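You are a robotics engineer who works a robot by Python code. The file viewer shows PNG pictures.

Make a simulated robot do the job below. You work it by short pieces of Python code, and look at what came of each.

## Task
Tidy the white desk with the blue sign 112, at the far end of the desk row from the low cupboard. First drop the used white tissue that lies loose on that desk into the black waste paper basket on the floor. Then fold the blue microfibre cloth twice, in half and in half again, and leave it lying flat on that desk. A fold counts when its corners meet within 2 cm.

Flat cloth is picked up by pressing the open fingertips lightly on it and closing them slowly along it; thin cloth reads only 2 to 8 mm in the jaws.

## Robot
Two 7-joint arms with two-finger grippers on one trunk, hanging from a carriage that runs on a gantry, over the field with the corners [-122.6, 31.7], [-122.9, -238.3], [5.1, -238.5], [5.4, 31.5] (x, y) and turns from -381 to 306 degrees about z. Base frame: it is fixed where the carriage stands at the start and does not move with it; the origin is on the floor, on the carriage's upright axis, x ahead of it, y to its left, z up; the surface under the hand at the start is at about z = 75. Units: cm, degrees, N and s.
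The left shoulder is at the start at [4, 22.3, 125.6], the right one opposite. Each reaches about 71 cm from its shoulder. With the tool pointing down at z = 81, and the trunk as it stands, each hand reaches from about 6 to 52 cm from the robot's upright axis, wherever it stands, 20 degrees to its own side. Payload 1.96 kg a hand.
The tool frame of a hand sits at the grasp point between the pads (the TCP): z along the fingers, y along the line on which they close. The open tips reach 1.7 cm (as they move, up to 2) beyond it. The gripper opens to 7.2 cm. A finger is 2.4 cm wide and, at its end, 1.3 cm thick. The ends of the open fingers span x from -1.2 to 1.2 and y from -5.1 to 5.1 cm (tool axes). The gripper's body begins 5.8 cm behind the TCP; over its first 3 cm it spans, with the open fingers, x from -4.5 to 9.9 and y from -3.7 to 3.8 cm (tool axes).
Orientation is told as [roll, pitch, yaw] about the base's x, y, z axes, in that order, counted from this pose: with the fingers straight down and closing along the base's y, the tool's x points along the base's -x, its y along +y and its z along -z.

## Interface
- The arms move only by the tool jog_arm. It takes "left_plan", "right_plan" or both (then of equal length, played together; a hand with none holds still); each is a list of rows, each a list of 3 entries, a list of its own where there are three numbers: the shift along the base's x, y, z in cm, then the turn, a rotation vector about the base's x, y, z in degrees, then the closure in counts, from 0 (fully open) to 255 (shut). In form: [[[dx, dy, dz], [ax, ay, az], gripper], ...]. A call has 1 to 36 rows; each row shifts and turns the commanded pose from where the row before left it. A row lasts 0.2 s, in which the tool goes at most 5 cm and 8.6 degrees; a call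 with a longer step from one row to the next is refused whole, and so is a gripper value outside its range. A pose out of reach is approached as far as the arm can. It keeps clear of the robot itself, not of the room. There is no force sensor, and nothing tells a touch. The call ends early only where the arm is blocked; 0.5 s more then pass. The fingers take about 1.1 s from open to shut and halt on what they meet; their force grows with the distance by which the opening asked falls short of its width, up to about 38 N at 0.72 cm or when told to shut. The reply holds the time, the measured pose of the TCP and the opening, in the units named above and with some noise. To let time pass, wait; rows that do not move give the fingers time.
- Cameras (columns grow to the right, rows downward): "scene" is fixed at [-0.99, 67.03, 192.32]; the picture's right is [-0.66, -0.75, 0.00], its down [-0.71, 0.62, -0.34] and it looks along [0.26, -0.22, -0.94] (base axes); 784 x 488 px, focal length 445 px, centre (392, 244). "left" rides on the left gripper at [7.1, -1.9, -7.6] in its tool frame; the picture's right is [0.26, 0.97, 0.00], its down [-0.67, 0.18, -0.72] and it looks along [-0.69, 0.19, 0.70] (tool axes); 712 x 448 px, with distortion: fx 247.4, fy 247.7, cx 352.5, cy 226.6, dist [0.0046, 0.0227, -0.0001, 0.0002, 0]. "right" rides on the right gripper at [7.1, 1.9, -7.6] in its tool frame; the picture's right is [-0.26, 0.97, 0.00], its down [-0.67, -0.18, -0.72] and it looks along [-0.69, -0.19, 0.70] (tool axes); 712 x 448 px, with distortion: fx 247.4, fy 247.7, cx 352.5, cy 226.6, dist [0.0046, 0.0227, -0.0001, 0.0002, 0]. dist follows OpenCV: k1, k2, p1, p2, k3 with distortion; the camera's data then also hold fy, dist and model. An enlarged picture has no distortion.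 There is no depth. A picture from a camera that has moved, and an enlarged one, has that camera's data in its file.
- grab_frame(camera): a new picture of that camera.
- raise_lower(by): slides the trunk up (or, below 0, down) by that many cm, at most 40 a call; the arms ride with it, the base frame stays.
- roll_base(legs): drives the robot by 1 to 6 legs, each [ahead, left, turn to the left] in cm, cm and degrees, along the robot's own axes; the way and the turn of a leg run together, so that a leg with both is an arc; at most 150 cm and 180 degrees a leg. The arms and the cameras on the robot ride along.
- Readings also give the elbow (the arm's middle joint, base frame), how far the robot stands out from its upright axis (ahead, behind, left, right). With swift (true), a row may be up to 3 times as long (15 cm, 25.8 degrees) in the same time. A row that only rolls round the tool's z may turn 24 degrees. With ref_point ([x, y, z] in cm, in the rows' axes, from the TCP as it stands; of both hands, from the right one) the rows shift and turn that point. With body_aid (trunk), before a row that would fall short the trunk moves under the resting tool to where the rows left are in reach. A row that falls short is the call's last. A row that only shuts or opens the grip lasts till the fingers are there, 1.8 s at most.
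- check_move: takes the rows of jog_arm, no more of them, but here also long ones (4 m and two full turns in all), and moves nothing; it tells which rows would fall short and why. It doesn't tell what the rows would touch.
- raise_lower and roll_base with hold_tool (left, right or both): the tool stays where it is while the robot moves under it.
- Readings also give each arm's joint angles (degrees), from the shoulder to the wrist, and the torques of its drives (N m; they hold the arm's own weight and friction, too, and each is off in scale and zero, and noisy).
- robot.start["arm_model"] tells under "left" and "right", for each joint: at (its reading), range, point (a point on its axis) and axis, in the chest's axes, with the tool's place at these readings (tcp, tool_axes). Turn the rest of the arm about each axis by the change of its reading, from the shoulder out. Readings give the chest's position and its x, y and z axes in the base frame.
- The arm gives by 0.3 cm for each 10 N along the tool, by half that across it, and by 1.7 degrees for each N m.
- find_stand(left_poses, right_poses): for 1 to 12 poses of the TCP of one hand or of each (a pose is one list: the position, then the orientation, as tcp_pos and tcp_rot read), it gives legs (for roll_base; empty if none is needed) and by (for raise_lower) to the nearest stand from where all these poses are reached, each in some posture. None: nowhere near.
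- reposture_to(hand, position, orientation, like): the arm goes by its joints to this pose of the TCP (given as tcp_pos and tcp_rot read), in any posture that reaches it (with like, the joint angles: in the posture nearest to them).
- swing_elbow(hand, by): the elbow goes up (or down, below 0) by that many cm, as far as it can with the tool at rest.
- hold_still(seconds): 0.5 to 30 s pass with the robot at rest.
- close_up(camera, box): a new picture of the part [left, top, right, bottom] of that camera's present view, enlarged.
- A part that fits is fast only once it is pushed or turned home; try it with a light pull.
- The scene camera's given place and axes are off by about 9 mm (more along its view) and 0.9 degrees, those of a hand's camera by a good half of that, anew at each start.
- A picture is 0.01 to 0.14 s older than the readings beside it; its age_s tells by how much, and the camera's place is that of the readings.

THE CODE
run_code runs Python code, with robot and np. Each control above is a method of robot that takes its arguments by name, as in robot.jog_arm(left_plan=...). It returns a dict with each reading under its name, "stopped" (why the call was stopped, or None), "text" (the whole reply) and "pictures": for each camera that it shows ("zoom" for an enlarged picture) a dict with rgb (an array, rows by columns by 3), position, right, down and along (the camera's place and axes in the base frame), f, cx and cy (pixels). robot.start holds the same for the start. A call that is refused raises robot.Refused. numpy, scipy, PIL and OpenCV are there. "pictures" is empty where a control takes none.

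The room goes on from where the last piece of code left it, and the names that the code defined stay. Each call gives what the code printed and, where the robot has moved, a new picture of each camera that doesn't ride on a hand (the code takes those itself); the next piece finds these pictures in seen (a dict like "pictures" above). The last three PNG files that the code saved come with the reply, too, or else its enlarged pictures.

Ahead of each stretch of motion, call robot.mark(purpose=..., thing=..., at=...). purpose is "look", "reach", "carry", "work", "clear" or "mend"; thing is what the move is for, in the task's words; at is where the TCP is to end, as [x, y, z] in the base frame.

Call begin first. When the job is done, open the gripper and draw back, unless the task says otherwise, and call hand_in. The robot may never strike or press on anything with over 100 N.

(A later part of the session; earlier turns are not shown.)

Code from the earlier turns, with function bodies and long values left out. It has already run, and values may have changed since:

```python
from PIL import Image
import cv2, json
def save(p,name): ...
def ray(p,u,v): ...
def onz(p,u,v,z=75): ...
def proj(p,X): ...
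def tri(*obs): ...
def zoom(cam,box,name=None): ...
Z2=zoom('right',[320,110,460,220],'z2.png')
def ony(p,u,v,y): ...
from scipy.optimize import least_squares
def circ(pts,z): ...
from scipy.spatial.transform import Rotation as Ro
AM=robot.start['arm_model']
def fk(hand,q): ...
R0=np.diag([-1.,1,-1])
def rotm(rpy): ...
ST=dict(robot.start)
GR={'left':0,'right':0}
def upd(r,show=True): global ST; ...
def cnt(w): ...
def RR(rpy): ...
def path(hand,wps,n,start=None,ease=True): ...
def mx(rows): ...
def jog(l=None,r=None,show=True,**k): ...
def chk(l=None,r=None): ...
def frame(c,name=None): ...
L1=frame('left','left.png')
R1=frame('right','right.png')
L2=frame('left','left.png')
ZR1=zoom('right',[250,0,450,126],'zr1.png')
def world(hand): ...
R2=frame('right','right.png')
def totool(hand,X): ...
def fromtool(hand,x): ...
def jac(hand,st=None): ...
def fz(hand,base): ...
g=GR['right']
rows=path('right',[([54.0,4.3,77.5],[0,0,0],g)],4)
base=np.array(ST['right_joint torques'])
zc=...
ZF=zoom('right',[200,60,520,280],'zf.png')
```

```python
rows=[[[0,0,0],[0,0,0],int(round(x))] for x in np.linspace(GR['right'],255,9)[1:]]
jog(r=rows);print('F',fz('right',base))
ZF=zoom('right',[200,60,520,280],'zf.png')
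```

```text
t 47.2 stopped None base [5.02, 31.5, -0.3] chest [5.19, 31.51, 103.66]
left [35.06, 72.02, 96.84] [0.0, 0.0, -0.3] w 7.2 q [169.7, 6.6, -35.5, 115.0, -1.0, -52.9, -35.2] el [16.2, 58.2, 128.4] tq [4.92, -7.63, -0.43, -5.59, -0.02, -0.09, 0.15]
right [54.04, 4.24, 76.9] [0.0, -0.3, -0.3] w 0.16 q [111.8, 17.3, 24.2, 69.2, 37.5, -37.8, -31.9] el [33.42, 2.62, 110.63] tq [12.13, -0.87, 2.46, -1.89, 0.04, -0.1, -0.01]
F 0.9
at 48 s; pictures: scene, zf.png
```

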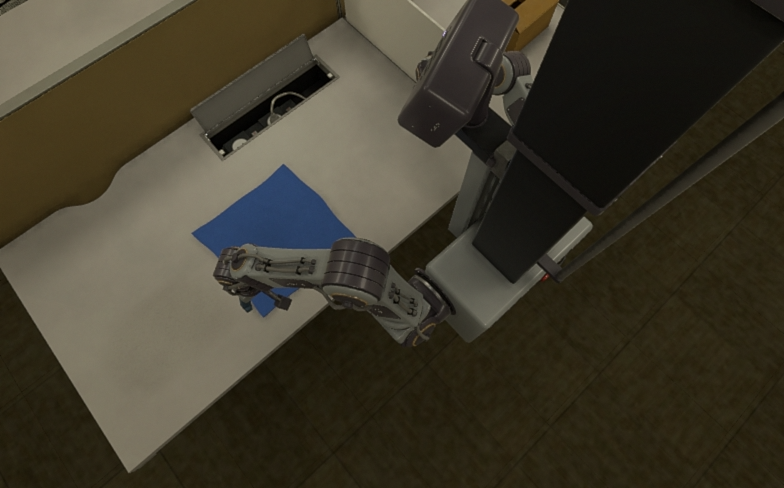

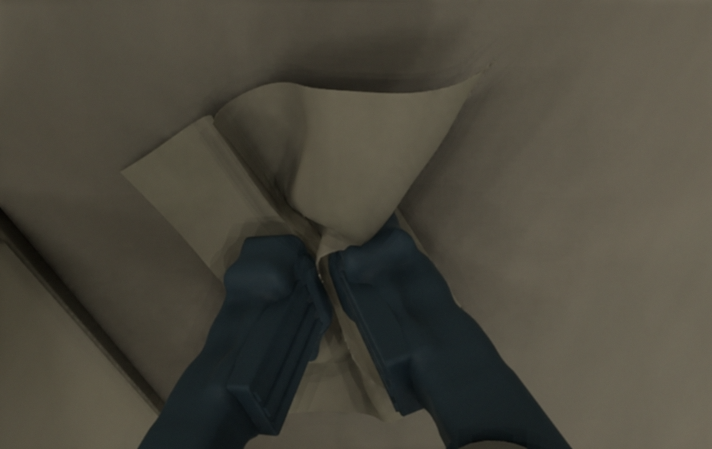

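```python
def ik(hand,q,pos,Rm,chest=None,C=None,it=30):
    chest=np.array(ST['chest position']) if chest is None else np.array(chest);C=np.array(ST['chest axes']).T if C is None else C
    pt=C.T@(np.array(pos)-chest);Rt=C.T@Rm;q=np.array(q,float);rg=np.array(AM[hand]['range'])
    for k in range(it):
        t,A,_=fk(hand,q);e=np.r_[pt-t,20*Ro.from_matrix(Rt@A.T).as_rotvec()]
        if np.linalg.norm(e)<0.02:break
        J=np.zeros((6,7))
        for i in range(7):
            d=q.copy();d[i]+=0.05;t2,A2,_=fk(hand,d);J[:,i]=np.r_[t2-t,20*Ro.from_matrix(A2@A.T).as_rotvec()]/0.05
        dq=J.T@np.linalg.solve(J@J.T+1e-4*np.eye(6),e)
        lim=((q+dq<rg[:,0])|(q+dq>rg[:,1]))
        if lim.any():
            J[:,lim]=0;dq=J.T@np.linalg.solve(J@J.T+1e-4*np.eye(6),e)
        q=np.clip(q+dq*min(1,15/np.abs(dq).max()),rg[:,0],rg[:,1])
    t,A,pts=fk(hand,q);return q,np.linalg.norm(e),pts@C.T+chest
def sim(hand,rows,every=2):
    q=ST[hand+'_joint angles'];p=np.array(ST[hand+'_tcp_pos'],float);R_=RR(ST[hand+'_tcp_rot']);out=[]
    for i,r_ in enumerate(rows):
        p=p+r_[0];R_=Ro.from_rotvec(r_[1],degrees=True)*R_
        q,e,pts=ik(hand,q,p,R_.as_matrix()@R0);out.append(pts)
        if i%every==every-1 or i==len(rows)-1:print(i,p,'err %.2f'%e,np.round(q),'el',pts[3],'j5',pts[4])
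    return out
rows=path('right',[([52.5,4.6,83],[0,0,0],255),([42,3,87],None,None),([26,-11,86],None,None),([16,-17,76],None,None),([10,-16,56],None,None),([8,-14.7,42],None,None)],26)
chk(r=rows);_=sim('right',rows)
```

```text
R step (np.float64(4.42), np.float64(0.2))
every row is in reach
1 [53.62  4.51 80.22] err 0.00 [118.  18.  24.  73.  40. -40. -32.] el [ 32.54   2.25 113.06] j5 [ 49.81   6.87 102.85]
3 [50.21  4.41 84.77] err 0.00 [129.  23.  25.  87.  44. -38. -31.] el [ 29.58   0.24 117.31] j5 [ 46.54   6.63 107.54]
5 [42.14  3.03 87.  ] err 0.00 [145.  34.  23. 112.  49. -30. -28.] el [ 23.72  -4.62 120.42] j5 [ 39.04   4.68 110.29]
7 [35.9  -0.93 86.87] err 0.01 [159.  46.  13. 125.  54. -25. -33.] el [ 18.09  -9.07 120.12] j5 [ 33.45   0.66 110.47]
9 [30.15 -7.14 86.47] err 1.44 [170.  71.  14. 126.  84. -18. -49.] el [ 13.23 -15.2  112.22] j5 [ 30.73  -4.56 110.05]
11 [ 24.66 -11.95  85.61] err 5.81 [170.  67.   3. 120.  84. -18. -59.] el [ 13.51 -14.75 113.29] j5 [ 31.91  -7.38 107.75]
13 [ 19.11 -15.77  80.72] err 0.00 [170.  33. -63. 130.   5. -15. -69.] el [ 13.85  -7.15 123.56] j5 [ 18.46 -14.05 104.72]
15 [ 15.19 -16.98  74.34] err 0.00 [167.  48. -70. 125.   2.  -5. -77.] el [ 13.41 -11.88 118.59] j5 [ 15.05 -16.34  98.56]
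17 [ 12.6  -16.7   67.15] err 0.00 [163.  64. -71. 118.   0.   3. -82.] el [ 12.36 -15.44 111.9 ] j5 [ 12.65 -17.07  91.38]
19 [ 10.65 -16.22  59.27] err 0.00 [161.  83. -69. 104.   2.   7. -88.] el [ 10.14 -16.96 104.03] j5 [ 10.7  -17.1   83.45]
21 [  9.22 -15.66  51.62] err 0.00 [162. 101. -68.  86.   4.   7. -94.] el [  7.72 -15.9   96.35] j5 [  9.17 -16.45  75.82]
23 [  8.28 -15.01  44.9 ] err 0.00 [ 166.  118.  -68.   65.    6.    2. -100.] el [  6.57 -12.69  89.51] j5 [  8.25 -15.21  69.14]
25 [  8.  -14.7  42. ] err 0.00 [ 169.  126.  -69.   52.    6.   -3. -103.] el [  6.69 -10.32  86.37] j5 [  8.07 -14.4   66.24]
at 51 s; pictures: scene
```

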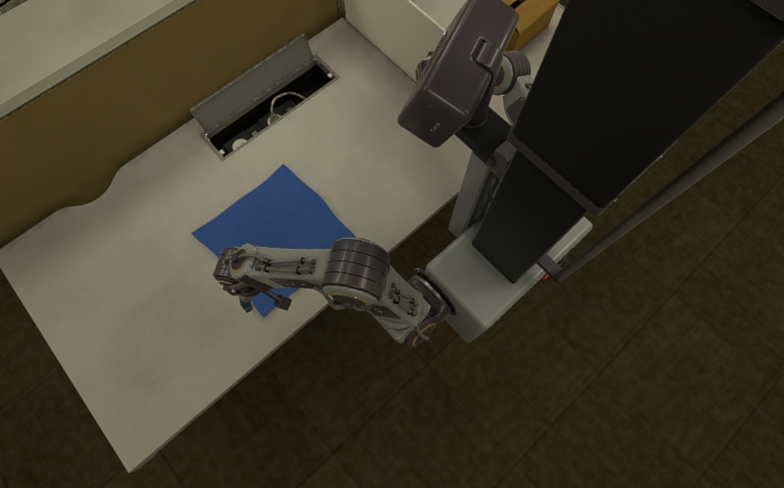

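```python
robot.mark(purpose='carry',thing='used white tissue',at=[7.5,-14.7,41])
rows=path('right',[([52.5,4.6,82],[0,0,0],255),([42,3,85],None,None),([27,-9,84],None,None),([16,-16,74],[0,5,0],None)],16)
chk(r=rows)
jog(r=rows)
R4=frame('right','right.png')
```

```text
R step (np.float64(4.62), np.float64(1.22))
every row is in reach
t 56.8 stopped None base [5.02, 31.51, -0.3] chest [5.17, 31.52, 103.63]
left [35.06, 72.01, 96.82] [0.0, 0.0, -0.3] w 7.2 q [169.7, 6.6, -35.4, 115.0, -1.0, -52.9, -35.1] el [16.2, 58.2, 128.4] tq [4.81, -8.16, -0.29, -5.39, -0.04, -0.05, 0.12]
right [15.76, -16.02, 74.03] [0.1, 5.3, 0.4] w 0.13 q [132.9, 35.5, -61.4, 125.4, -22.4, -5.2, -63.6] el [24.75, -7.76, 116.23] tq [3.95, -5.02, -4.38, 0.14, 0.26, 0.0, 0.09]
at 58 s; pictures: scene, right.png
```

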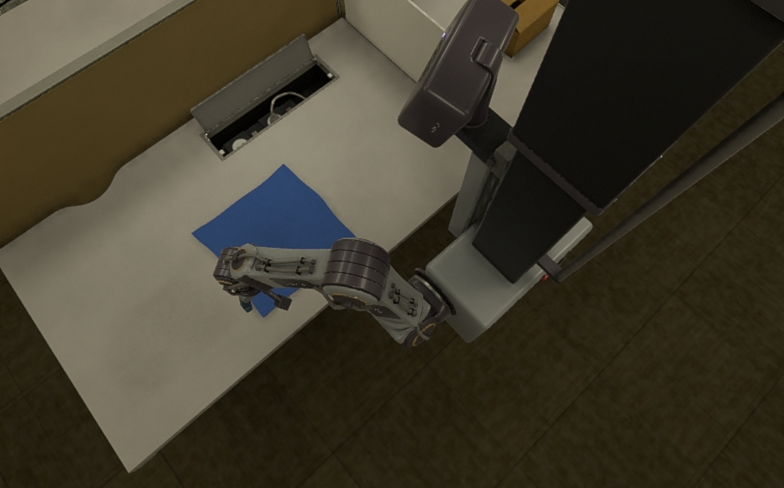

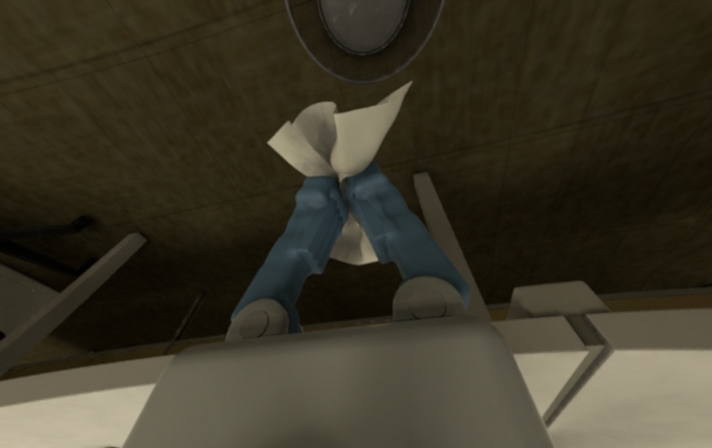

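```python
X=np.array([onz(R4,u,v,27.5)[:2] for u,v in [(287,2),(305,50),(362,83),(420,52),(443,2)]])
print(least_squares(lambda q:np.linalg.norm(X-q[:2],axis=1)-q[2],[7,-14,10]).x)
rows=path('right',[([11,-15.5,58],[0,10,0],255),([7.0,-14.5,41],[0,15,0],None)],10)
o=chk(r=rows);_=sim('right',rows)
if 'every row is in reach' in o['text']:
    jog(r=rows);R5=frame('right','right.png')
```

```text
[  7.46 -13.01  12.73]
R step (np.float64(4.89), np.float64(1.4))
every row is in reach
1 [ 14.64 -15.94  70.54] err 0.00 [127.  42. -56. 122. -20.  -1. -64.] el [ 24.18  -9.97 113.11] j5 [ 17.26 -15.85  94.64]
3 [ 12.18 -15.67  62.34] err 0.01 [109.  56. -35. 110. -11.   5. -64.] el [ 22.06 -13.43 105.76] j5 [ 16.1  -16.17  86.25]
5 [  9.7  -15.26  52.9 ] err 0.00 [ 69.  62.   4.  89.  -4.   4. -63.] el [ 19.54 -13.72  96.53] j5 [ 14.75 -15.67  76.6 ]
7 [  7.76 -14.75  44.58] err 0.02 [ 38.  48.  20.  62.  -9.  -3. -50.] el [18.1  -9.4  87.56] j5 [ 13.37 -14.45  68.17]
9 [  7.  -14.5  41. ] err 0.00 [ 24.  40.  26.  42. -10. -11. -44.] el [15.24 -6.61 83.69] j5 [ 12.36 -13.61  64.54]
t 63.5 stopped None base [5.02, 31.51, -0.3] chest [5.19, 31.52, 103.63]
left [35.08, 72.01, 96.82] [0.0, 0.0, -0.3] w 7.2 q [169.7, 6.6, -35.4, 115.0, -1.0, -52.9, -35.1] el [16.2, 58.2, 128.4] tq [4.94, -7.04, -0.55, -5.53, -0.03, -0.03, 0.1]
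right [7.07, -14.37, 40.89] [-0.2, 15.0, -0.4] w 0.13 q [24.7, 39.4, 24.2, 42.2, -10.7, -10.3, -42.1] el [15.41, -6.45, 83.94] tq [2.19, 5.59, -3.89, 0.67, 0.44, -0.24, -0.03]
at 64 s; pictures: scene, right.png
```

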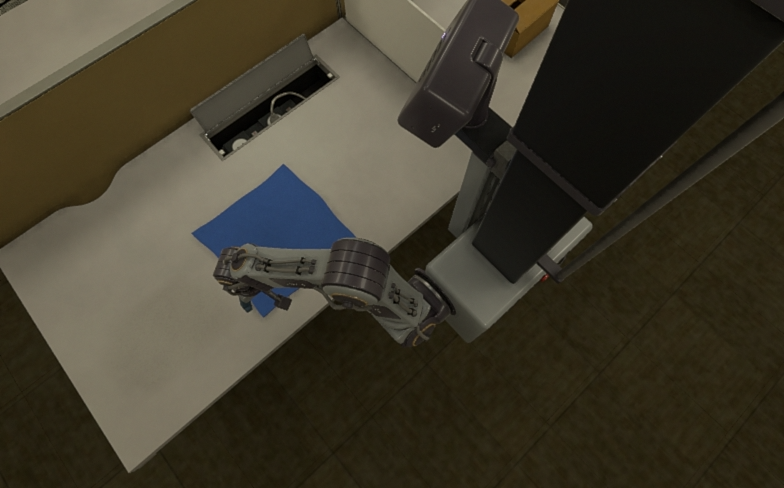

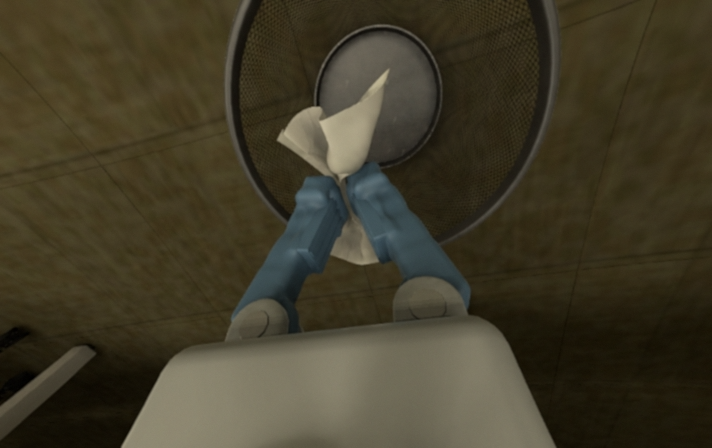

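```python
X=np.array([onz(R5,u,v,27.5)[:2] for u,v in [(243,2),(226,95),(250,180),(445,241),(520,175),(559,60)]])
c=least_squares(lambda q:np.linalg.norm(X-q[:2],axis=1)-q[2],[7,-14,10]).x;print(c)
assert np.linalg.norm(c[:2]-ST['right_tcp_pos'][:2])<4
robot.mark(purpose='clear',thing='used white tissue',at=[7,-14.5,41])
jog(r=[[[0,0,0],[0,0,0],0]])
R6=frame('right','right.png')
```

```text
[  6.72 -12.99  13.2 ]
t 66.0 stopped None base [5.02, 31.5, -0.3] chest [5.18, 31.52, 103.63]
left [35.07, 72.01, 96.82] [0.0, 0.0, -0.3] w 7.2 q [169.7, 6.6, -35.4, 115.0, -1.0, -52.9, -35.1] el [16.2, 58.2, 128.4] tq [4.41, -7.67, -0.67, -5.63, -0.04, -0.06, 0.14]
right [7.08, -14.37, 40.9] [-0.2, 14.8, -0.3] w 7.19 q [24.8, 39.4, 24.1, 42.3, -10.7, -10.2, -42.1] el [15.35, -6.53, 83.42] tq [1.92, 5.64, -3.52, 0.6, 0.34, -0.26, -0.01]
at 66 s; pictures: scene, right.png
```

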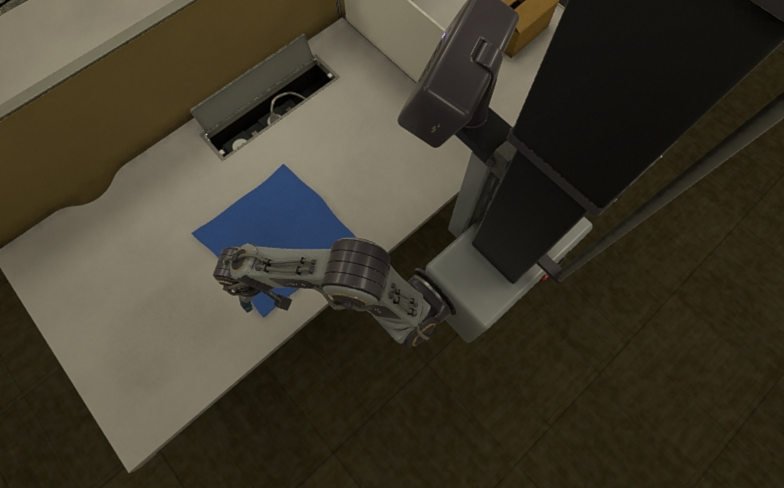

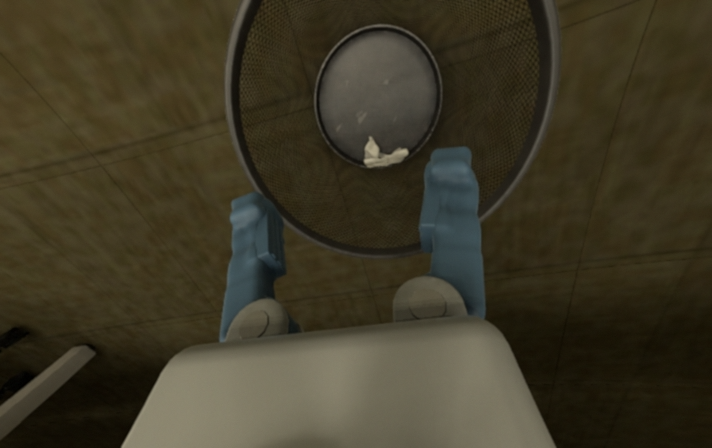

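```python
ZB=zoom('right',[290,10,470,190],'zb.png')
def segd(a,b,c,d):
    s=np.linspace(0,1,15)[:,None];A=a+(b-a)*s;B=c+(d-c)*s
    return np.linalg.norm(A[:,None]-B[None],axis=2).min()
def armd(pl,pr,tl,tr):
    Ls=[pl[1],pl[3],pl[4],pl[5],tl];Rs=[pr[1],pr[3],pr[4],pr[5],tr]
    return min(segd(Ls[i],Ls[i+1],Rs[j],Rs[j+1]) for i in range(4) for j in range(4))
for h in (50,55,60):
    C=Ro.from_euler('z',h,degrees=True).as_matrix();ch=[5.15,31.5,103.6]
    ql=[110,10,-20,70,-20,-40,-30];qr=[110,15,25,60,30,-40,-30]
    print('heading',h)
    for tl,tr in [((39.3,48.5,84),(68.3,49.6,84)),((39.3,48.5,77),(68.3,49.6,77)),((36,40,105),(65,40,105)),((36,50,95),(65,50,95)),((36,57,87),(65,57,87)),((36,46,77.5),(65,46,77.5))]:
        ql,el,pl=ik('left',ql,tl,R0,ch,C,60);qr,er,pr=ik('right',qr,tr,R0,ch,C,60)
        print(tl,'err %.2f %.2f'%(el,er),np.round(ql),np.round(qr),'gap %.1f'%armd(pl,pr,np.array(tl),np.array(tr)))
print(robot.find_stand(left_poses=[[39.3,48.5,77,0,0,0],[36,40,105,0,0,0],[36,57,87,0,0,0],[36,46,77.5,0,0,0]],right_poses=[[68.3,49.6,77,0,0,0],[65,40,105,0,0,0],[65,57,87,0,0,0],[65,46,77.5,0,0,0]])['text'])
```

```text
heading 50
(39.3, 48.5, 84) err 11.08 0.01 [110.  -8.  73.  84.  69. -30. -46.] [ 97.  13.   6.  18.  35. -77.   4.] gap 22.0
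(39.3, 48.5, 77) err 10.80 0.02 [ 95.  -8.  73.  80.  69. -16. -52.] [ 87.  14.   7.  13.  21. -73.  16.] gap 24.1
(36, 40, 105) err 9.04 0.00 [158.  -8.  75.  88.  39. -68. -13.] [140.  13.  -9.  52.  50. -85. -15.] gap 15.6
(36, 50, 95) err 5.11 0.00 [128.  -8.  79.  83.  69. -41. -42.] [118.   9.   4.  35.  46. -80.  -2.] gap 20.5
(36, 57, 87) err 0.01 0.77 [119. -23.  59.  60.  65. -44. -55.] [103.   7.  -2.  23.   0. -79.  42.] gap 18.8
(36, 46, 77.5) err 2.40 0.00 [ 86. -23.  89.  64.  84.   4. -54.] [112.  16.  -6.  62.   2. -49.  32.] gap 20.8
heading 55
(39.3, 48.5, 84) err 15.31 0.02 [111.  -5.  74.  88.  69. -33. -49.] [107.  21.  13.  35.  46. -64.  -5.] gap 25.8
(39.3, 48.5, 77) err 14.88 0.00 [ 95.  -5.  74.  85.  69. -17. -54.] [ 96.  22.  17.  30.  41. -59.  -2.] gap 27.6
(36, 40, 105) err 11.55 0.02 [158.  -5.  78.  92.  39. -67. -15.] [147.  17. -12.  59.  52. -80. -17.] gap 15.7
(36, 50, 95) err 9.35 0.00 [130.  -5.  80.  88.  69. -45. -44.] [126.  17.   6.  48.  50. -71.  -4.] gap 23.7
(36, 57, 87) err 7.53 0.00 [114.  -5.  74.  82.  66. -27. -54.] [101.  10.   4.  20.  32. -80.  14.] gap 23.2
(36, 46, 77.5) err 11.59 0.00 [ 95.  -5.  77.  92.  66. -11. -46.] [114.  32.  16.  66.  37. -41.   5.] gap 29.0
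heading 60
(39.3, 48.5, 84) err 18.27 0.01 [ 72.  11. 115. 102.  84.  10. -67.] [114.  31.  15.  47.  50. -55.  -8.] gap 28.9
(39.3, 48.5, 77) err 18.49 0.00 [ 56.  11. 118. 101.  84.  26. -76.] [103.  33.  20.  44.  44. -50.  -4.] gap 29.0
(36, 40, 105) err 20.21 0.00 [114.  11. 125. 114.  84. -23. -29.] [151.  22. -14.  62.  64. -77. -26.] gap 15.2
(36, 50, 95) err 15.12 0.00 [100.  11. 111. 105.  84. -11. -50.] [131.  24.   8.  54.  60. -64. -11.] gap 25.3
(36, 57, 87) err 12.80 0.00 [ 88.  11. 107.  97.  84.   2. -64.] [109.  17.  10.  33.  48. -69.   1.] gap 27.1
(36, 46, 77.5) err 16.88 0.00 [ 58.  11. 114. 105.  84.  22. -70.] [117.  43.  21.  70.  48. -34.  -2.] gap 29.0
legs: None
by: None
at 66 s; pictures: scene, zb.png
```

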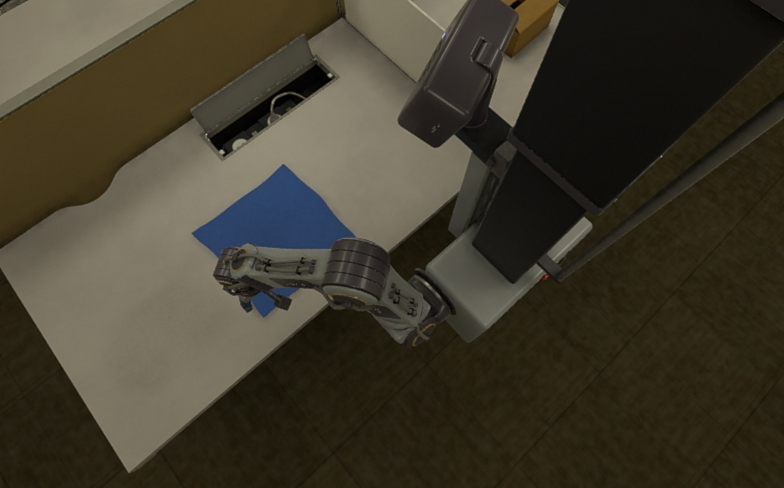

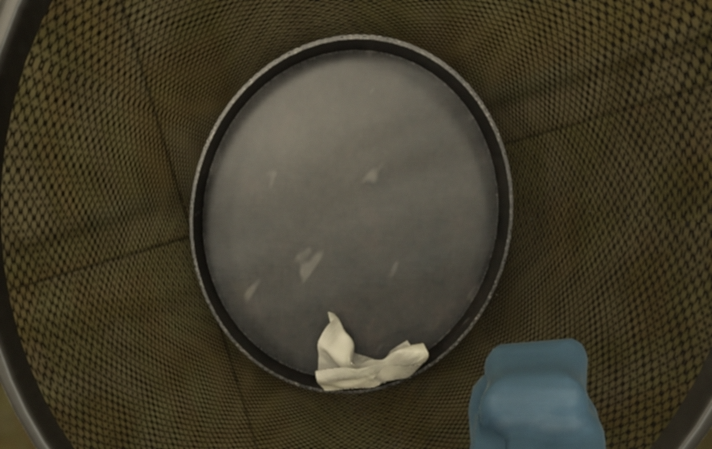

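```python
import time
def _rot(a,t):
    K=np.array([[0,-a[2],a[1]],[a[2],0,-a[0]],[-a[1],a[0],0]]);return np.eye(3)+np.sin(t)*K+(1-np.cos(t))*K@K
MM={h:dict(ax=np.array(AM[h]['axis'],float)/np.linalg.norm(AM[h]['axis'],axis=1)[:,None],pt=np.array(AM[h]['point'],float),at=np.array(AM[h]['at']),rg=np.array(AM[h]['range'],float),tcp=np.array(AM[h]['tcp']),A=np.array(AM[h]['tool_axes']).T) for h in AM}
def fkj(hand,q):
    m=MM[hand];Rr=np.eye(3);t=np.zeros(3);pts=np.zeros((7,3));axs=np.zeros((7,3))
    for i in range(7):
        pts[i]=Rr@m['pt'][i]+t;axs[i]=Rr@m['ax'][i]
        Q=_rot(m['ax'][i],np.radians(q[i]-m['at'][i]));t=t+Rr@(m['pt'][i]-Q@m['pt'][i]);Rr=Rr@Q
    tcp=Rr@m['tcp']+t
    J=np.vstack([np.cross(axs,tcp-pts).T,20*axs.T])*np.pi/180
    return tcp,Rr@m['A'],pts,J
def ik2(hand,q,pos,Rm,chest,C,it=40,marg=2):
    pt=C.T@(np.array(pos)-chest);Rt=C.T@Rm;rg=MM[hand]['rg']+[marg,-marg];rg[3,0]=12;q=np.clip(np.array(q,float),rg[:,0],rg[:,1])
    for k in range(it):
        t,A,pts,J=fkj(hand,q);E=Rt@A.T
        e=np.r_[pt-t,20*cv2.Rodrigues(E)[0].ravel()]
        if np.linalg.norm(e)<0.1:break
        free=np.ones(7,bool)
        for _ in range(3):
            Jf=J*free;dq=Jf.T@np.linalg.solve(Jf@Jf.T+2e-3*np.eye(6),e)
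            bad=((q<=rg[:,0]+1e-6)&(dq<0))|((q>=rg[:,1]-1e-6)&(dq>0))
            if not bad.any():break
            free&=~bad
        q=np.clip(q+dq*min(1,20/max(1e-9,np.abs(dq).max())),rg[:,0],rg[:,1])
    return q,np.linalg.norm(e),pts@C.T+chest
def sols(hand,pos,Rm,chest,C):
    s=1 if hand=='left' else -1;out=[]
    for q0 in ([120,10,0,80,0,-40,0],[120,15,-30*s,80,-30*s,-40,0],[120,10,40*s,80,40*s,-40,0],[110,0,-60*s,80,-60*s,-30,0]):
        q,e,p=ik2(hand,q0,pos,Rm,chest,C)
        if e<0.15 and p[3][2]>92:out.append((q,p))
    return out
def lean(yaw,lx=0,ly=0):
    # hand leans toward +x by lx, toward +y by ly
    return (Ro.from_rotvec([-ly,lx,0],degrees=True)*Ro.from_euler('z',yaw,degrees=True))
t0=time.time()
for cz in (103.6,112):
  for h in (0,15,30,40):
    C=Ro.from_euler('z',h,degrees=True).as_matrix();ch=np.array([5.15,0,cz]);row=[]
    for y in range(-16,45,5):
        tl=np.array([36.5,y,77.5]);tr=np.array([49,y,77.5])
        A=sols('left',tl,lean(0,-20).as_matrix()@R0,ch,C);B=sols('right',tr,lean(170,0).as_matrix()@R0,ch,C)
        row.append('%d:%s'%(y,'%.0f'%max(armd(a[1],b[1],tl,tr) for a in A for b in B) if A and B else ('L' if not A else '')+('R' if not B else '')))
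    print(cz,h,' '.join(row))
print(time.time()-t0)
```

```text
103.6 0 -16:L -11:L -6:12 -1:12 4:R 9:R 14:R 19:R 24:R 29:R 34:R 39:R 44:R
103.6 15 -16:L -11:L -6:L -1:12 4:12 9:12 14:R 19:R 24:R 29:R 34:R 39:R 44:R
103.6 30 -16:L -11:L -6:L -1:L 4:12 9:12 14:12 19:12 24:R 29:R 34:R 39:R 44:R
103.6 40 -16:L -11:L -6:L -1:L 4:L 9:12 14:12 19:12 24:12 29:12 34:R 39:R 44:R
112 0 -16:L -11:L -6:12 -1:12 4:R 9:R 14:R 19:R 24:R 29:R 34:R 39:R 44:R
112 15 -16:L -11:L -6:L -1:12 4:12 9:12 14:R 19:R 24:R 29:R 34:R 39:R 44:R
112 30 -16:L -11:L -6:L -1:L 4:12 9:12 14:12 19:12 24:R 29:R 34:R 39:R 44:R
112 40 -16:L -11:L -6:L -1:L 4:L 9:12 14:12 19:12 24:12 29:12 34:R 39:R 44:R
16.74340534210205
at 66 s; pictures: none, as the robot has not moved
```

```python
t0=time.time()
for cz in (103.6,):
  for h in (42,47,52):
   for ln,lf in ((-20,0),(-28,-5)):
    C=Ro.from_euler('z',h,degrees=True).as_matrix();ch=np.array([5.15,0,cz]);row=[]
    for y in range(5,45,3):
        tl=np.array([35.5,y,77.5]);tr=np.array([48,y,77.5])
        A=sols('left',tl,lean(0,ln).as_matrix()@R0,ch,C);B=sols('right',tr,lean(180,lf).as_matrix()@R0,ch,C)
        row.append('%d:%s'%(y,'ok' if A and B else ('L' if not A else '')+('R' if not B else '')))
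        if y==23 and A and B: ex=(np.round(A[0][0]),A[0][1][3],np.round(B[0][0]),B[0][1][3])
    print(cz,h,ln,' '.join(row));print('   ',ex)
print(time.time()-t0)
```

```text
103.6 42 -20 5:L 8:ok 11:ok 14:ok 17:ok 20:ok 23:ok 26:ok 29:ok 32:ok 35:R 38:R 41:R 44:R
    (array([130., -21.,  30., 102.,   7.,  -5., -11.]), array([ 15.08,  24.6 , 117.01]), array([ 117.,  -21.,  -11.,   74.,  -26.,  -40., -107.]), array([ 34.23,   8.1 , 112.45]))
103.6 42 -28 5:L 8:ok 11:ok 14:ok 17:ok 20:ok 23:ok 26:ok 29:ok 32:ok 35:R 38:R 41:R 44:R
    (array([130., -21.,  28., 108.,   4.,   8., -11.]), array([ 14.95,  24.57, 117.23]), array([ 120.,  -21.,   -4.,   79.,  -12.,  -37., -114.]), array([ 33.56,   7.95, 113.57]))
103.6 47 -20 5:L 8:L 11:ok 14:ok 17:ok 20:ok 23:ok 26:ok 29:ok 32:ok 35:ok 38:R 41:R 44:R
    (array([126., -21.,  36.,  97.,  13.,  -8., -17.]), array([ 13.52,  25.71, 115.77]), array([ 119.,  -21.,  -19.,   81.,  -33.,  -34., -104.]), array([ 33.57,  10.28, 113.1 ]))
103.6 47 -28 5:L 8:ok 11:ok 14:ok 17:ok 20:ok 23:ok 26:ok 29:ok 32:ok 35:ok 38:R 41:R 44:R
    (array([127., -21.,  33., 103.,   8.,   4., -16.]), array([ 13.31,  25.62, 116.2 ]), array([ 122.,  -21.,  -12.,   86.,  -20.,  -32., -110.]), array([ 32.87,  10.01, 114.31]))
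103.6 52 -20 5:L 8:L 11:L 14:ok 17:ok 20:ok 23:ok 26:ok 29:ok 32:ok 35:ok 38:R 41:R 44:R
    (array([121., -21.,  43.,  91.,  21., -10., -24.]), array([ 11.94,  26.83, 114.04]), array([ 120.,  -20.,  -23.,   88.,  -35.,  -30., -104.]), array([ 33.14,  12.17, 113.91]))
103.6 52 -28 5:L 8:L 11:ok 14:ok 17:ok 20:ok 23:ok 26:ok 29:ok 32:ok 35:ok 38:ok 41:R 44:R
    (array([123., -21.,  39.,  98.,  13.,   2., -22.]), array([ 11.61,  26.62, 114.89]), array([ 123.,  -21.,  -19.,   92.,  -26.,  -27., -107.]), array([ 32.08,  12.13, 114.75]))
8.13102912902832
at 66 s; pictures: none, as the robot has not moved
```

```python
PL=[(40.6,76.2,77),(38,70,92),(33,65,105.5),(42,65,97),(51,65,87),(38,65,77.5)]
PR=[(40.6,46.9,77),(38,40.7,92),(33,35.7,105.5),(42,35.7,97),(51,35.7,87),(38,35.7,77.5)]
for cz in (103.6,110):
 for h in (0,10,15,20,25):
    C=Ro.from_euler('z',h,degrees=True).as_matrix();ch=np.array([5.15,31.5,cz]);row=[]
    for tl,tr in zip(PL,PR):
        A=sols('left',tl,lean(-90).as_matrix()@R0,ch,C);B=sols('right',tr,lean(90).as_matrix()@R0,ch,C)
        row.append('%d/%d'%(len(A),len(B)))
        if h==20 and cz<105 and A and B: print('    ',tl,np.round(A[0][0]),np.round(B[0][0]))
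    print(cz,h,row)
print(robot.find_stand(left_poses=[list(p)+[0,0,-90] for p in PL],right_poses=[list(p)+[0,0,90] for p in PR])['text'])
```

```text
103.6 0 ['4/0', '4/4', '3/3', '4/4', '4/0', '4/4']
103.6 10 ['4/0', '4/4', '4/3', '4/4', '4/4', '4/4']
103.6 15 ['4/4', '4/4', '4/3', '4/4', '4/4', '4/4']
     (40.6, 76.2, 77) [111.  -2. -29.  69. -37. -39. -94.] [121. -21.  34.  83.  24. -35. -49.]
     (38, 70, 92) [142. -10. -24.  91. -36. -50. -95.] [161. -21.  23. 106. -15. -47. -30.]
     (33, 65, 105.5) [168.  -9. -16.  97. -37. -70. -89.] [168.  10.  57. 109.  43. -67. -55.]
     (42, 65, 97) [145. -11. -14.  81. -36. -61. -83.] [165. -14.  13. 106. -18. -55. -39.]
     (51, 65, 87) [113.  -7. -10.  42. -33. -67. -76.] [138. -16.   1.  89. -17. -47. -46.]
     (38, 65, 77.5) [124. -18. -19.  96. -29. -27. -92.] [138. -21.  19. 115.  -2. -19. -41.]
103.6 20 ['4/4', '4/4', '4/3', '4/4', '4/4', '4/4']
103.6 25 ['4/4', '4/4', '4/3', '4/4', '4/4', '4/4']
110 0 ['4/0', '4/4', '3/4', '4/4', '4/0', '4/4']
110 10 ['4/0', '4/4', '4/3', '4/4', '4/4', '4/4']
110 15 ['4/4', '4/4', '4/3', '4/4', '4/4', '4/4']
110 20 ['4/4', '4/4', '4/3', '4/4', '4/4', '4/4']
110 25 ['4/4', '4/4', '4/3', '4/4', '4/4', '4/4']
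legs: [[0.0, 0.0, 15.0]]
by: 0.0
at 66 s; pictures: scene
```

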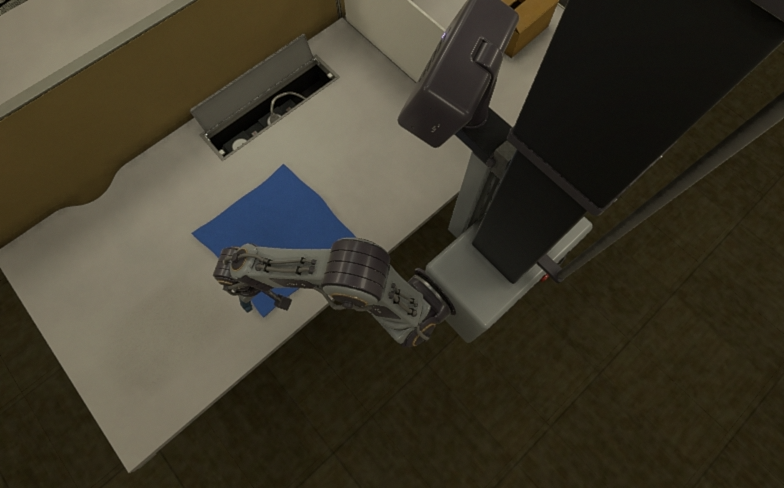

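```python
G0=cnt(4.2)
rr=path('right',[([12,-16,60],[0,8,0],0),([18,-15,78],[0,0,5],0),([29,-6,85],[0,0,20],0),([40,15,86],[0,0,48],cnt(5.6)),([43.6,33.6,83.5],[0,0,69.7],G0)],26)
# keep finger orders in steps of at least 0.3 cm
def steps(rows,g0):
    last=g0;fin=rows[-1][2]
    for r_ in rows:
        if r_[2]==fin or (abs(r_[2]-last)>=12 and abs(fin-r_[2])>=12): last=r_[2]
        r_[2]=last
    return rows
rr=steps(rr,GR['right'])
ll=steps(path('left',[([40.5,76.1,83.5],[0,0,-90],G0)],16),GR['left'])
ll=[[[0,0,0],[0,0,0],GR['left']]]*10+ll
o=chk(ll,rr);_=sim('right',rr,3)
assert 'every row is in reach' in o['text'] and 'short' not in o['text']
robot.mark(purpose='reach',thing='blue microfibre cloth',at=[40.5,46.9,77.2])
jog(ll,rr)
```

```text
L step (np.float64(1.15), np.float64(6.9))
R step (np.float64(4.78), np.float64(5.0))
every row is in reach
2 [  8.52 -15.21  47.07] err 0.01 [ 46.  51.  14.  71. -10.  -0. -52.] el [ 19.32 -10.72  90.07] j5 [ 13.82 -15.17  70.74]
5 [ 11.8  -16.    59.31] err 0.00 [104.  66. -23. 103.  -3.   5. -69.] el [ 18.83 -15.09 103.51] j5 [ 15.48 -16.5   83.25]
8 [ 15.38 -15.58  72.36] err 0.00 [136.  41. -60. 125. -19.  -1. -70.] el [ 22.53  -9.88 115.48] j5 [ 16.58 -15.43  96.57]
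11 [ 21.54 -13.    81.36] err 0.00 [147.  18. -63. 134. -23. -14. -67.] el [ 23.26  -1.26 123.01] j5 [ 20.63 -11.6  105.4 ]
14 [30.45 -4.15 85.2 ] err 0.00 [150.  -3. -43. 136. -24. -22. -52.] el [ 23.83   8.84 125.28] j5 [ 28.2   -2.91 108.96]
17 [36.98  6.99 85.87] err 0.00 [152. -17. -21. 129. -27. -26. -37.] el [ 23.36  16.06 124.51] j5 [ 33.96   6.92 109.42]
20 [41.09 19.02 85.83] err 0.00 [151. -21.   3. 114. -20. -33. -29.] el [ 23.21  18.64 123.59] j5 [ 37.66  17.48 108.98]
23 [43.31 30.4  84.14] err 0.00 [140. -22.  23.  95.  -1. -41. -34.] el [ 26.19  20.03 120.28] j5 [ 39.46  27.98 106.7 ]
25 [43.6 33.6 83.5] err 0.00 [135. -23.  30.  88.   9. -43. -40.] el [ 27.41  20.48 118.61] j5 [ 39.47  31.24 105.86]
t 72.1 stopped None base [5.02, 31.5, -0.3] chest [5.19, 31.52, 103.66]
left [40.54, 76.14, 83.68] [-0.1, 0.0, -89.5] w 4.18 q [133.7, 11.8, -43.6, 98.5, -29.0, -35.4, -111.0] el [29.09, 60.89, 119.31] tq [7.68, -6.92, -2.37, -3.78, 0.01, -0.03, 0.19]
right [43.8, 33.58, 83.45] [0.2, 0.2, 69.9] w 4.21 q [132.1, -19.3, 35.7, 86.3, 20.2, -43.0, -46.5] el [28.36, 19.34, 117.99] tq [9.96, 3.75, 1.03, -2.55, 0.01, -0.06, -0.03]
at 72 s; pictures: scene
```

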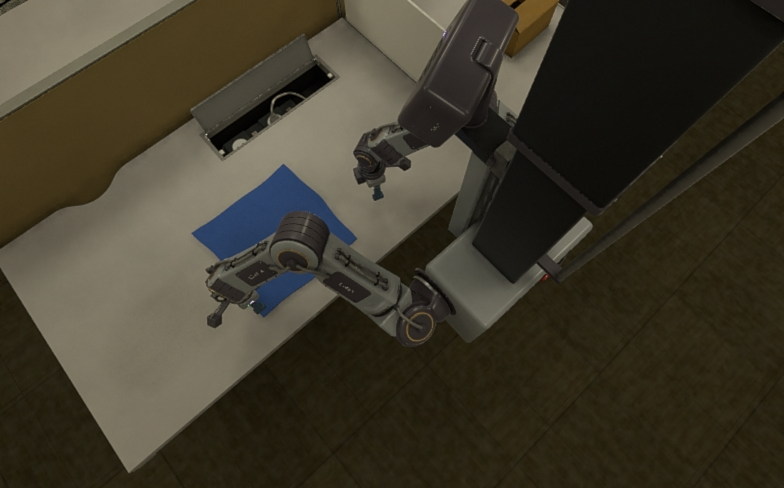

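```python
R7=frame('right')
upd(robot.roll_base(legs=[[0,0,20.3]],hold_tool='left'))
L3=frame('left','left.png');R8=frame('right','right.png');save(R7,'r7.png')
```

```text
t 75.6 stopped None base [5.01, 31.71, 20.2] chest [5.18, 31.51, 103.66]
left [40.61, 76.16, 83.72] [-0.2, 0.1, -89.4] w 4.18 q [123.1, -0.3, -23.0, 74.3, -28.9, -47.4, -100.3] el [22.61, 62.61, 115.65] tq [9.39, -1.57, -1.85, -5.17, -0.02, -0.11, 0.13]
right [40.63, 46.9, 83.51] [0.1, 0.2, 90.3] w 4.21 q [132.1, -19.3, 35.7, 86.3, 20.2, -42.9, -46.5] el [31.19, 27.94, 117.74] tq [9.98, 4.07, 1.33, -2.61, 0.12, -0.08, -0.01]
at 76 s; pictures: scene, left.png, right.png, r7.png
```

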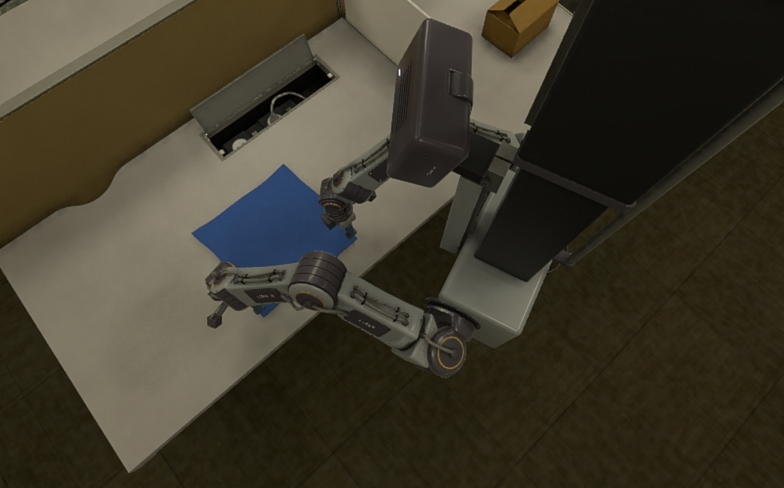

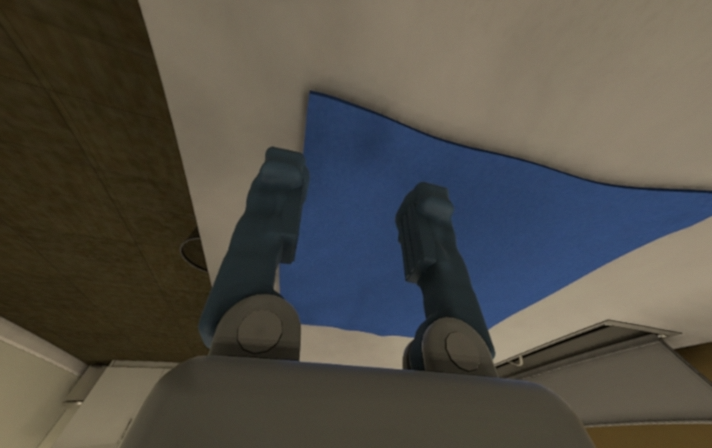

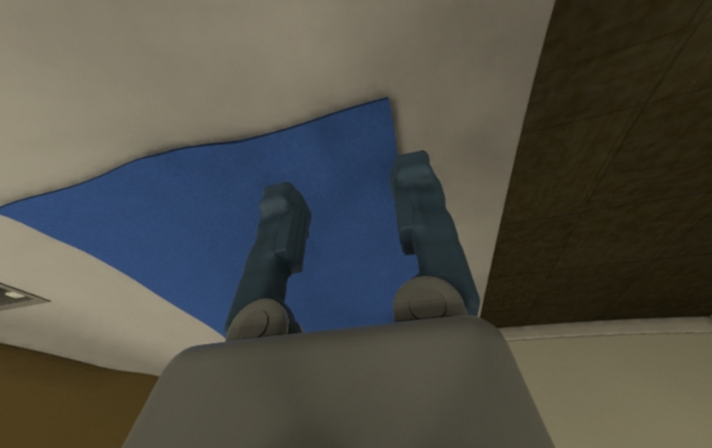

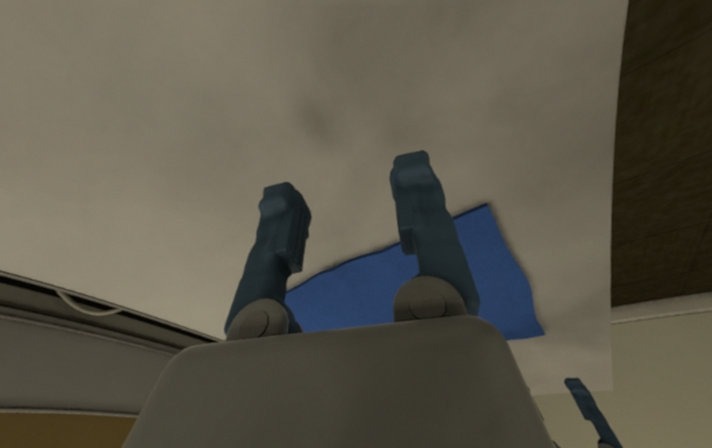

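```python
def blue(p):
    a=p['rgb'].astype(float);return ((a[...,2]>a[...,0]*1.6)&(a[...,2]>a[...,1]*1.3)&(a[...,2]>30))
def ortho(p,z,x0,x1,y0,y1,res=20,grid=True):
    # top view: up = +x, left = +y
    xs=np.arange(x1,x0,-1/res);ys=np.arange(y1,y0,-1/res)
    X,Y=np.meshgrid(xs,ys,indexing='ij');Pn=np.stack([X,Y,np.full_like(X,z)],-1)-p['position']
    d=Pn@p['along'];a=Pn@p['right']/d;b=Pn@p['down']/d
    if 'dist' in p:
        k=p['dist'];r2=a*a+b*b;s=1+k[0]*r2+k[1]*r2*r2;a,b=a*s+2*k[2]*a*b+k[3]*(r2+2*a*a),b*s+k[2]*(r2+2*b*b)+2*k[3]*a*b
    u=a*p['f']+p['cx'];v=b*p.get('fy',p['f'])+p['cy'];u[d<=0]=-9
    im=cv2.remap(p['rgb'],u.astype(np.float32),v.astype(np.float32),cv2.INTER_CUBIC)
    im=np.clip(im.astype(float)*1.5,0,255).astype(np.uint8)
    if grid:
        for x in range(int(np.ceil(x0/5))*5,int(x1)+1,5):
            r_=int((x1-x)*res);cv2.line(im,(0,r_),(im.shape[1],r_),(255,255,0),1);cv2.putText(im,str(x),(2,r_-2),0,0.4,(255,60,60),1)
        for y in range(int(np.ceil(y0/5))*5,int(y1)+1,5):
            c_=int((y1-y)*res);cv2.line(im,(c_,0),(c_,im.shape[0]),(255,255,0),1);cv2.putText(im,str(y),(c_+2,12),0,0.4,(255,60,60),1)
    return im
ZL3=zoom('left',[250,60,490,211],'a.png');ZR8=zoom('right',[240,70,480,221],'b.png')
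print('c3',onz(L3,310,92,75.3),tri((L3,310,92),(L1,438,189),(L2,396,107)))
print('c2',onz(R8,388,98,75.3),tri((R8,388,98),(R7,489,204)))
print('desk edge',onz(L3,140,5),onz(L3,205,255),onz(R8,554,2),onz(R8,485,300))
Image.fromarray(np.hstack([ortho(L3,75.3,28,50,66,84),ortho(R8,75.3,28,50,40,58)])).save('o.png')
```

```text
c3 [37.47 77.96 75.3 ] (array([37.23, 77.9 , 74.89]), [0.22, 0.11, 0.21])
c2 [37.91 45.15 75.3 ] (array([37.91, 45.25, 75.02]), [0.01, 0.01])
desk edge [29.14 79.19 75.  ] [29.2  58.95 75.  ] [29.78 43.31 75.  ] [29.48 73.36 75.  ]
at 76 s; pictures: a.png, b.png, o.png
```

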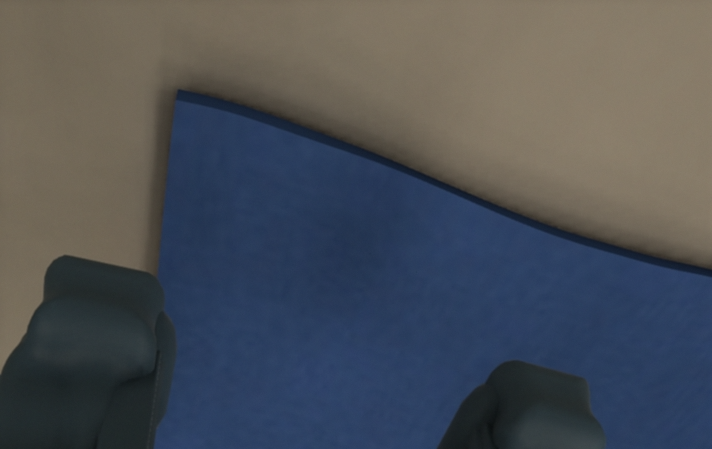

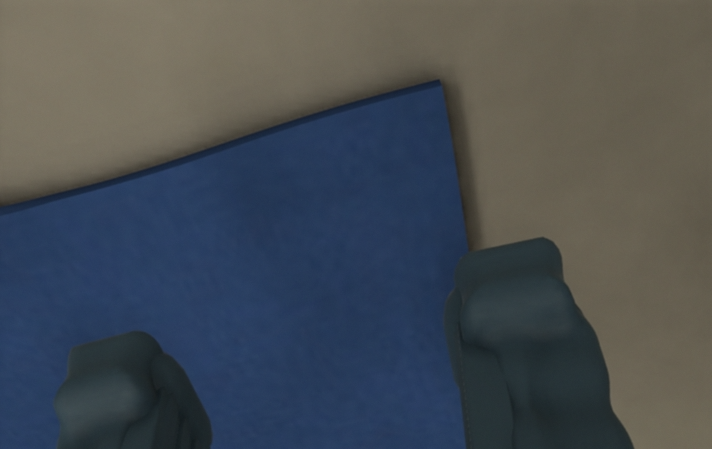

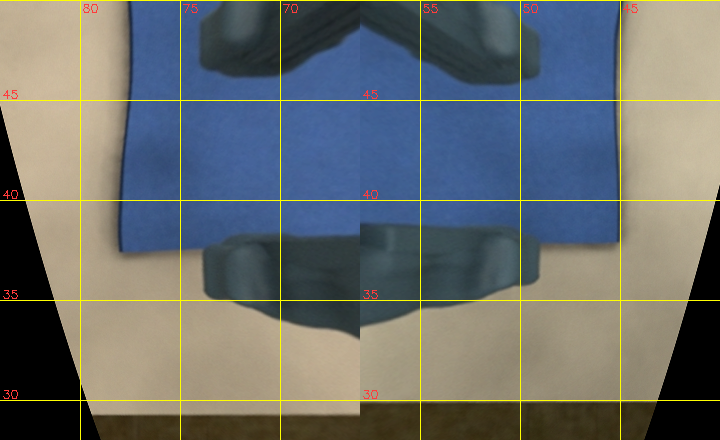

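```python
ll=path('left',[([41.1,75.9,77.65],[0,0,-90],G0)],5);rr=path('right',[([41.1,47.0,77.65],[0,0,90],G0)],5)
jog(ll,rr,show=False)
B={h:np.array(ST[h+'_joint torques']) for h in('left','right')}
print(ST['left_tcp_pos'],ST['left_tcp_rot'],ST['right_tcp_pos'],ST['right_tcp_rot'])
def touch(dz0=-0.3,dz=-0.17,thr=3.0,n=5,hands=('left','right')):
    act={h:True for h in hands};tot={h:0 for h in hands}
    for i in range(n):
        d=dz0 if i==0 else dz
        pl={h:([[[0,0,d],[0,0,0],GR[h]]] if act.get(h) else None) for h in('left','right')}
        jog(pl['left'],pl['right'],show=False)
        for h in hands:
            if act[h]:tot[h]+=d
            f=fz(h,B[h]);print(h,round(tot[h],2),ST[h+'_tcp_pos'],ST[h+'_tcp_rot'],'F',f)
            if f>thr:act[h]=False
        if not any(act.values()):break
touch()
ZL4=zoom('left',[200,90,520,291],'a.png');ZR9=zoom('right',[200,90,520,291],'b.png')
PRE={h:(np.array(ST[h+'_tcp_pos']),ST[h+'_tcp_rot']) for h in('left','right')}
```

```text
[40.96, 76.04, 77.6] [-0.2, -0.1, -90.0] [40.97, 46.91, 77.58] [-0.1, -0.1, 89.8]
left -0.3 [41.17, 76.0, 77.48] [-0.3, -0.1, -90.0] F 1.4
right -0.3 [41.0, 46.95, 77.19] [-0.1, -0.2, 89.8] F 0.8
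left -0.47 [41.03, 75.96, 77.21] [-0.2, -0.1, -90.0] F 3.7
right -0.47 [41.04, 46.92, 77.14] [0.0, -0.4, 89.9] F 2.9
left -0.47 [41.04, 75.95, 77.21] [-0.2, 0.0, -90.0] F 4.9
right -0.64 [41.04, 47.01, 77.23] [0.0, -0.3, 89.9] F 5.3
at 79 s; pictures: scene, a.png, b.png
```

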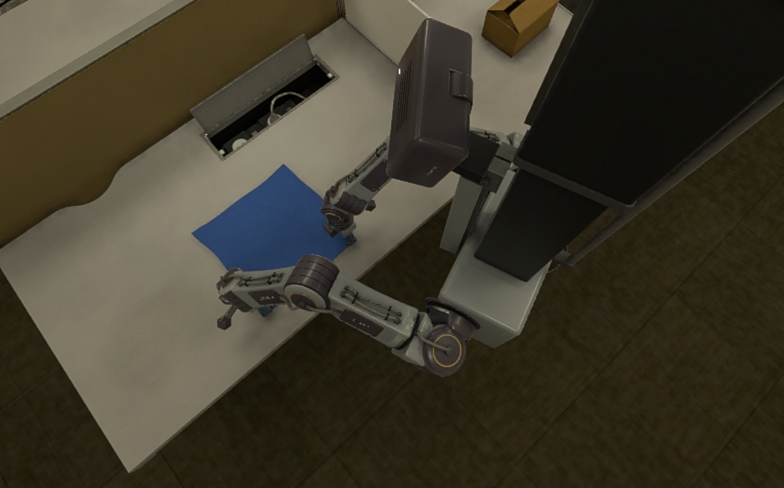

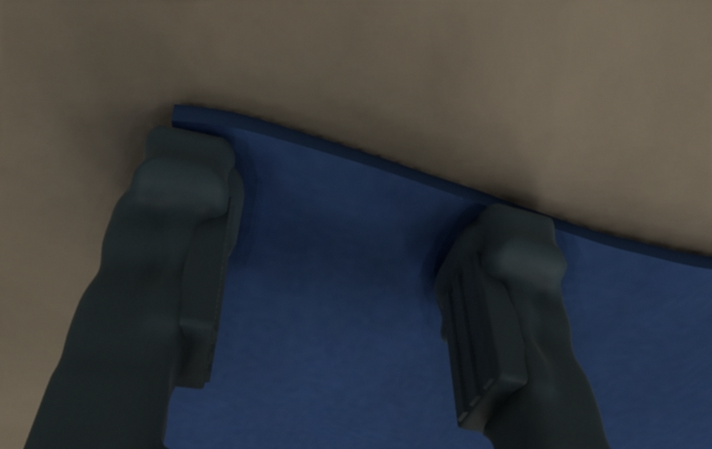

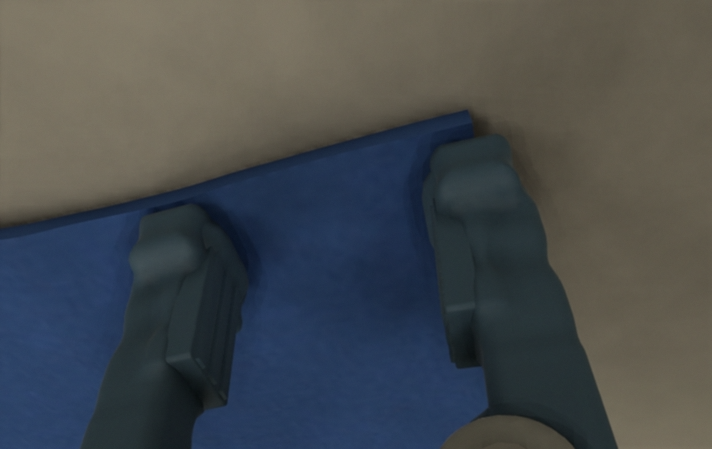

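```python
gs=np.linspace(G0,255,8)[1:];dzs=[-0.01,-0.01,-0.02,-0.03,-0.04,-0.05,-0.04]
rows=[[[0,0,d],[0,0,0],int(round(g))] for g,d in zip(gs,dzs)]
r=jog(rows,rows);print([fz(h,B[h]) for h in B])
ZL5=zoom('left',[200,90,520,291],'a.png');ZR10=zoom('right',[200,90,520,291],'b.png')
```

```text
t 109.7 stopped None base [5.01, 31.71, 20.2] chest [5.2, 31.54, 103.52]
left [41.13, 76.06, 77.04] [-0.2, -0.2, -90.2] w 0.42 q [112.6, 0.3, -21.6, 69.0, -27.0, -42.0, -100.5] el [24.12, 63.15, 111.31] tq [8.83, -1.6, -1.7, -3.72, 0.0, -0.04, 0.1]
right [41.17, 47.03, 77.04] [-0.1, 0.0, 90.0] w 0.48 q [117.9, -18.9, 37.6, 80.5, 30.7, -34.5, -54.1] el [34.06, 29.19, 113.05] tq [8.57, 1.84, 1.79, -1.35, 0.1, -0.09, 0.0]
[3.7, 4.5]
at 110 s; pictures: scene, a.png, b.png
```

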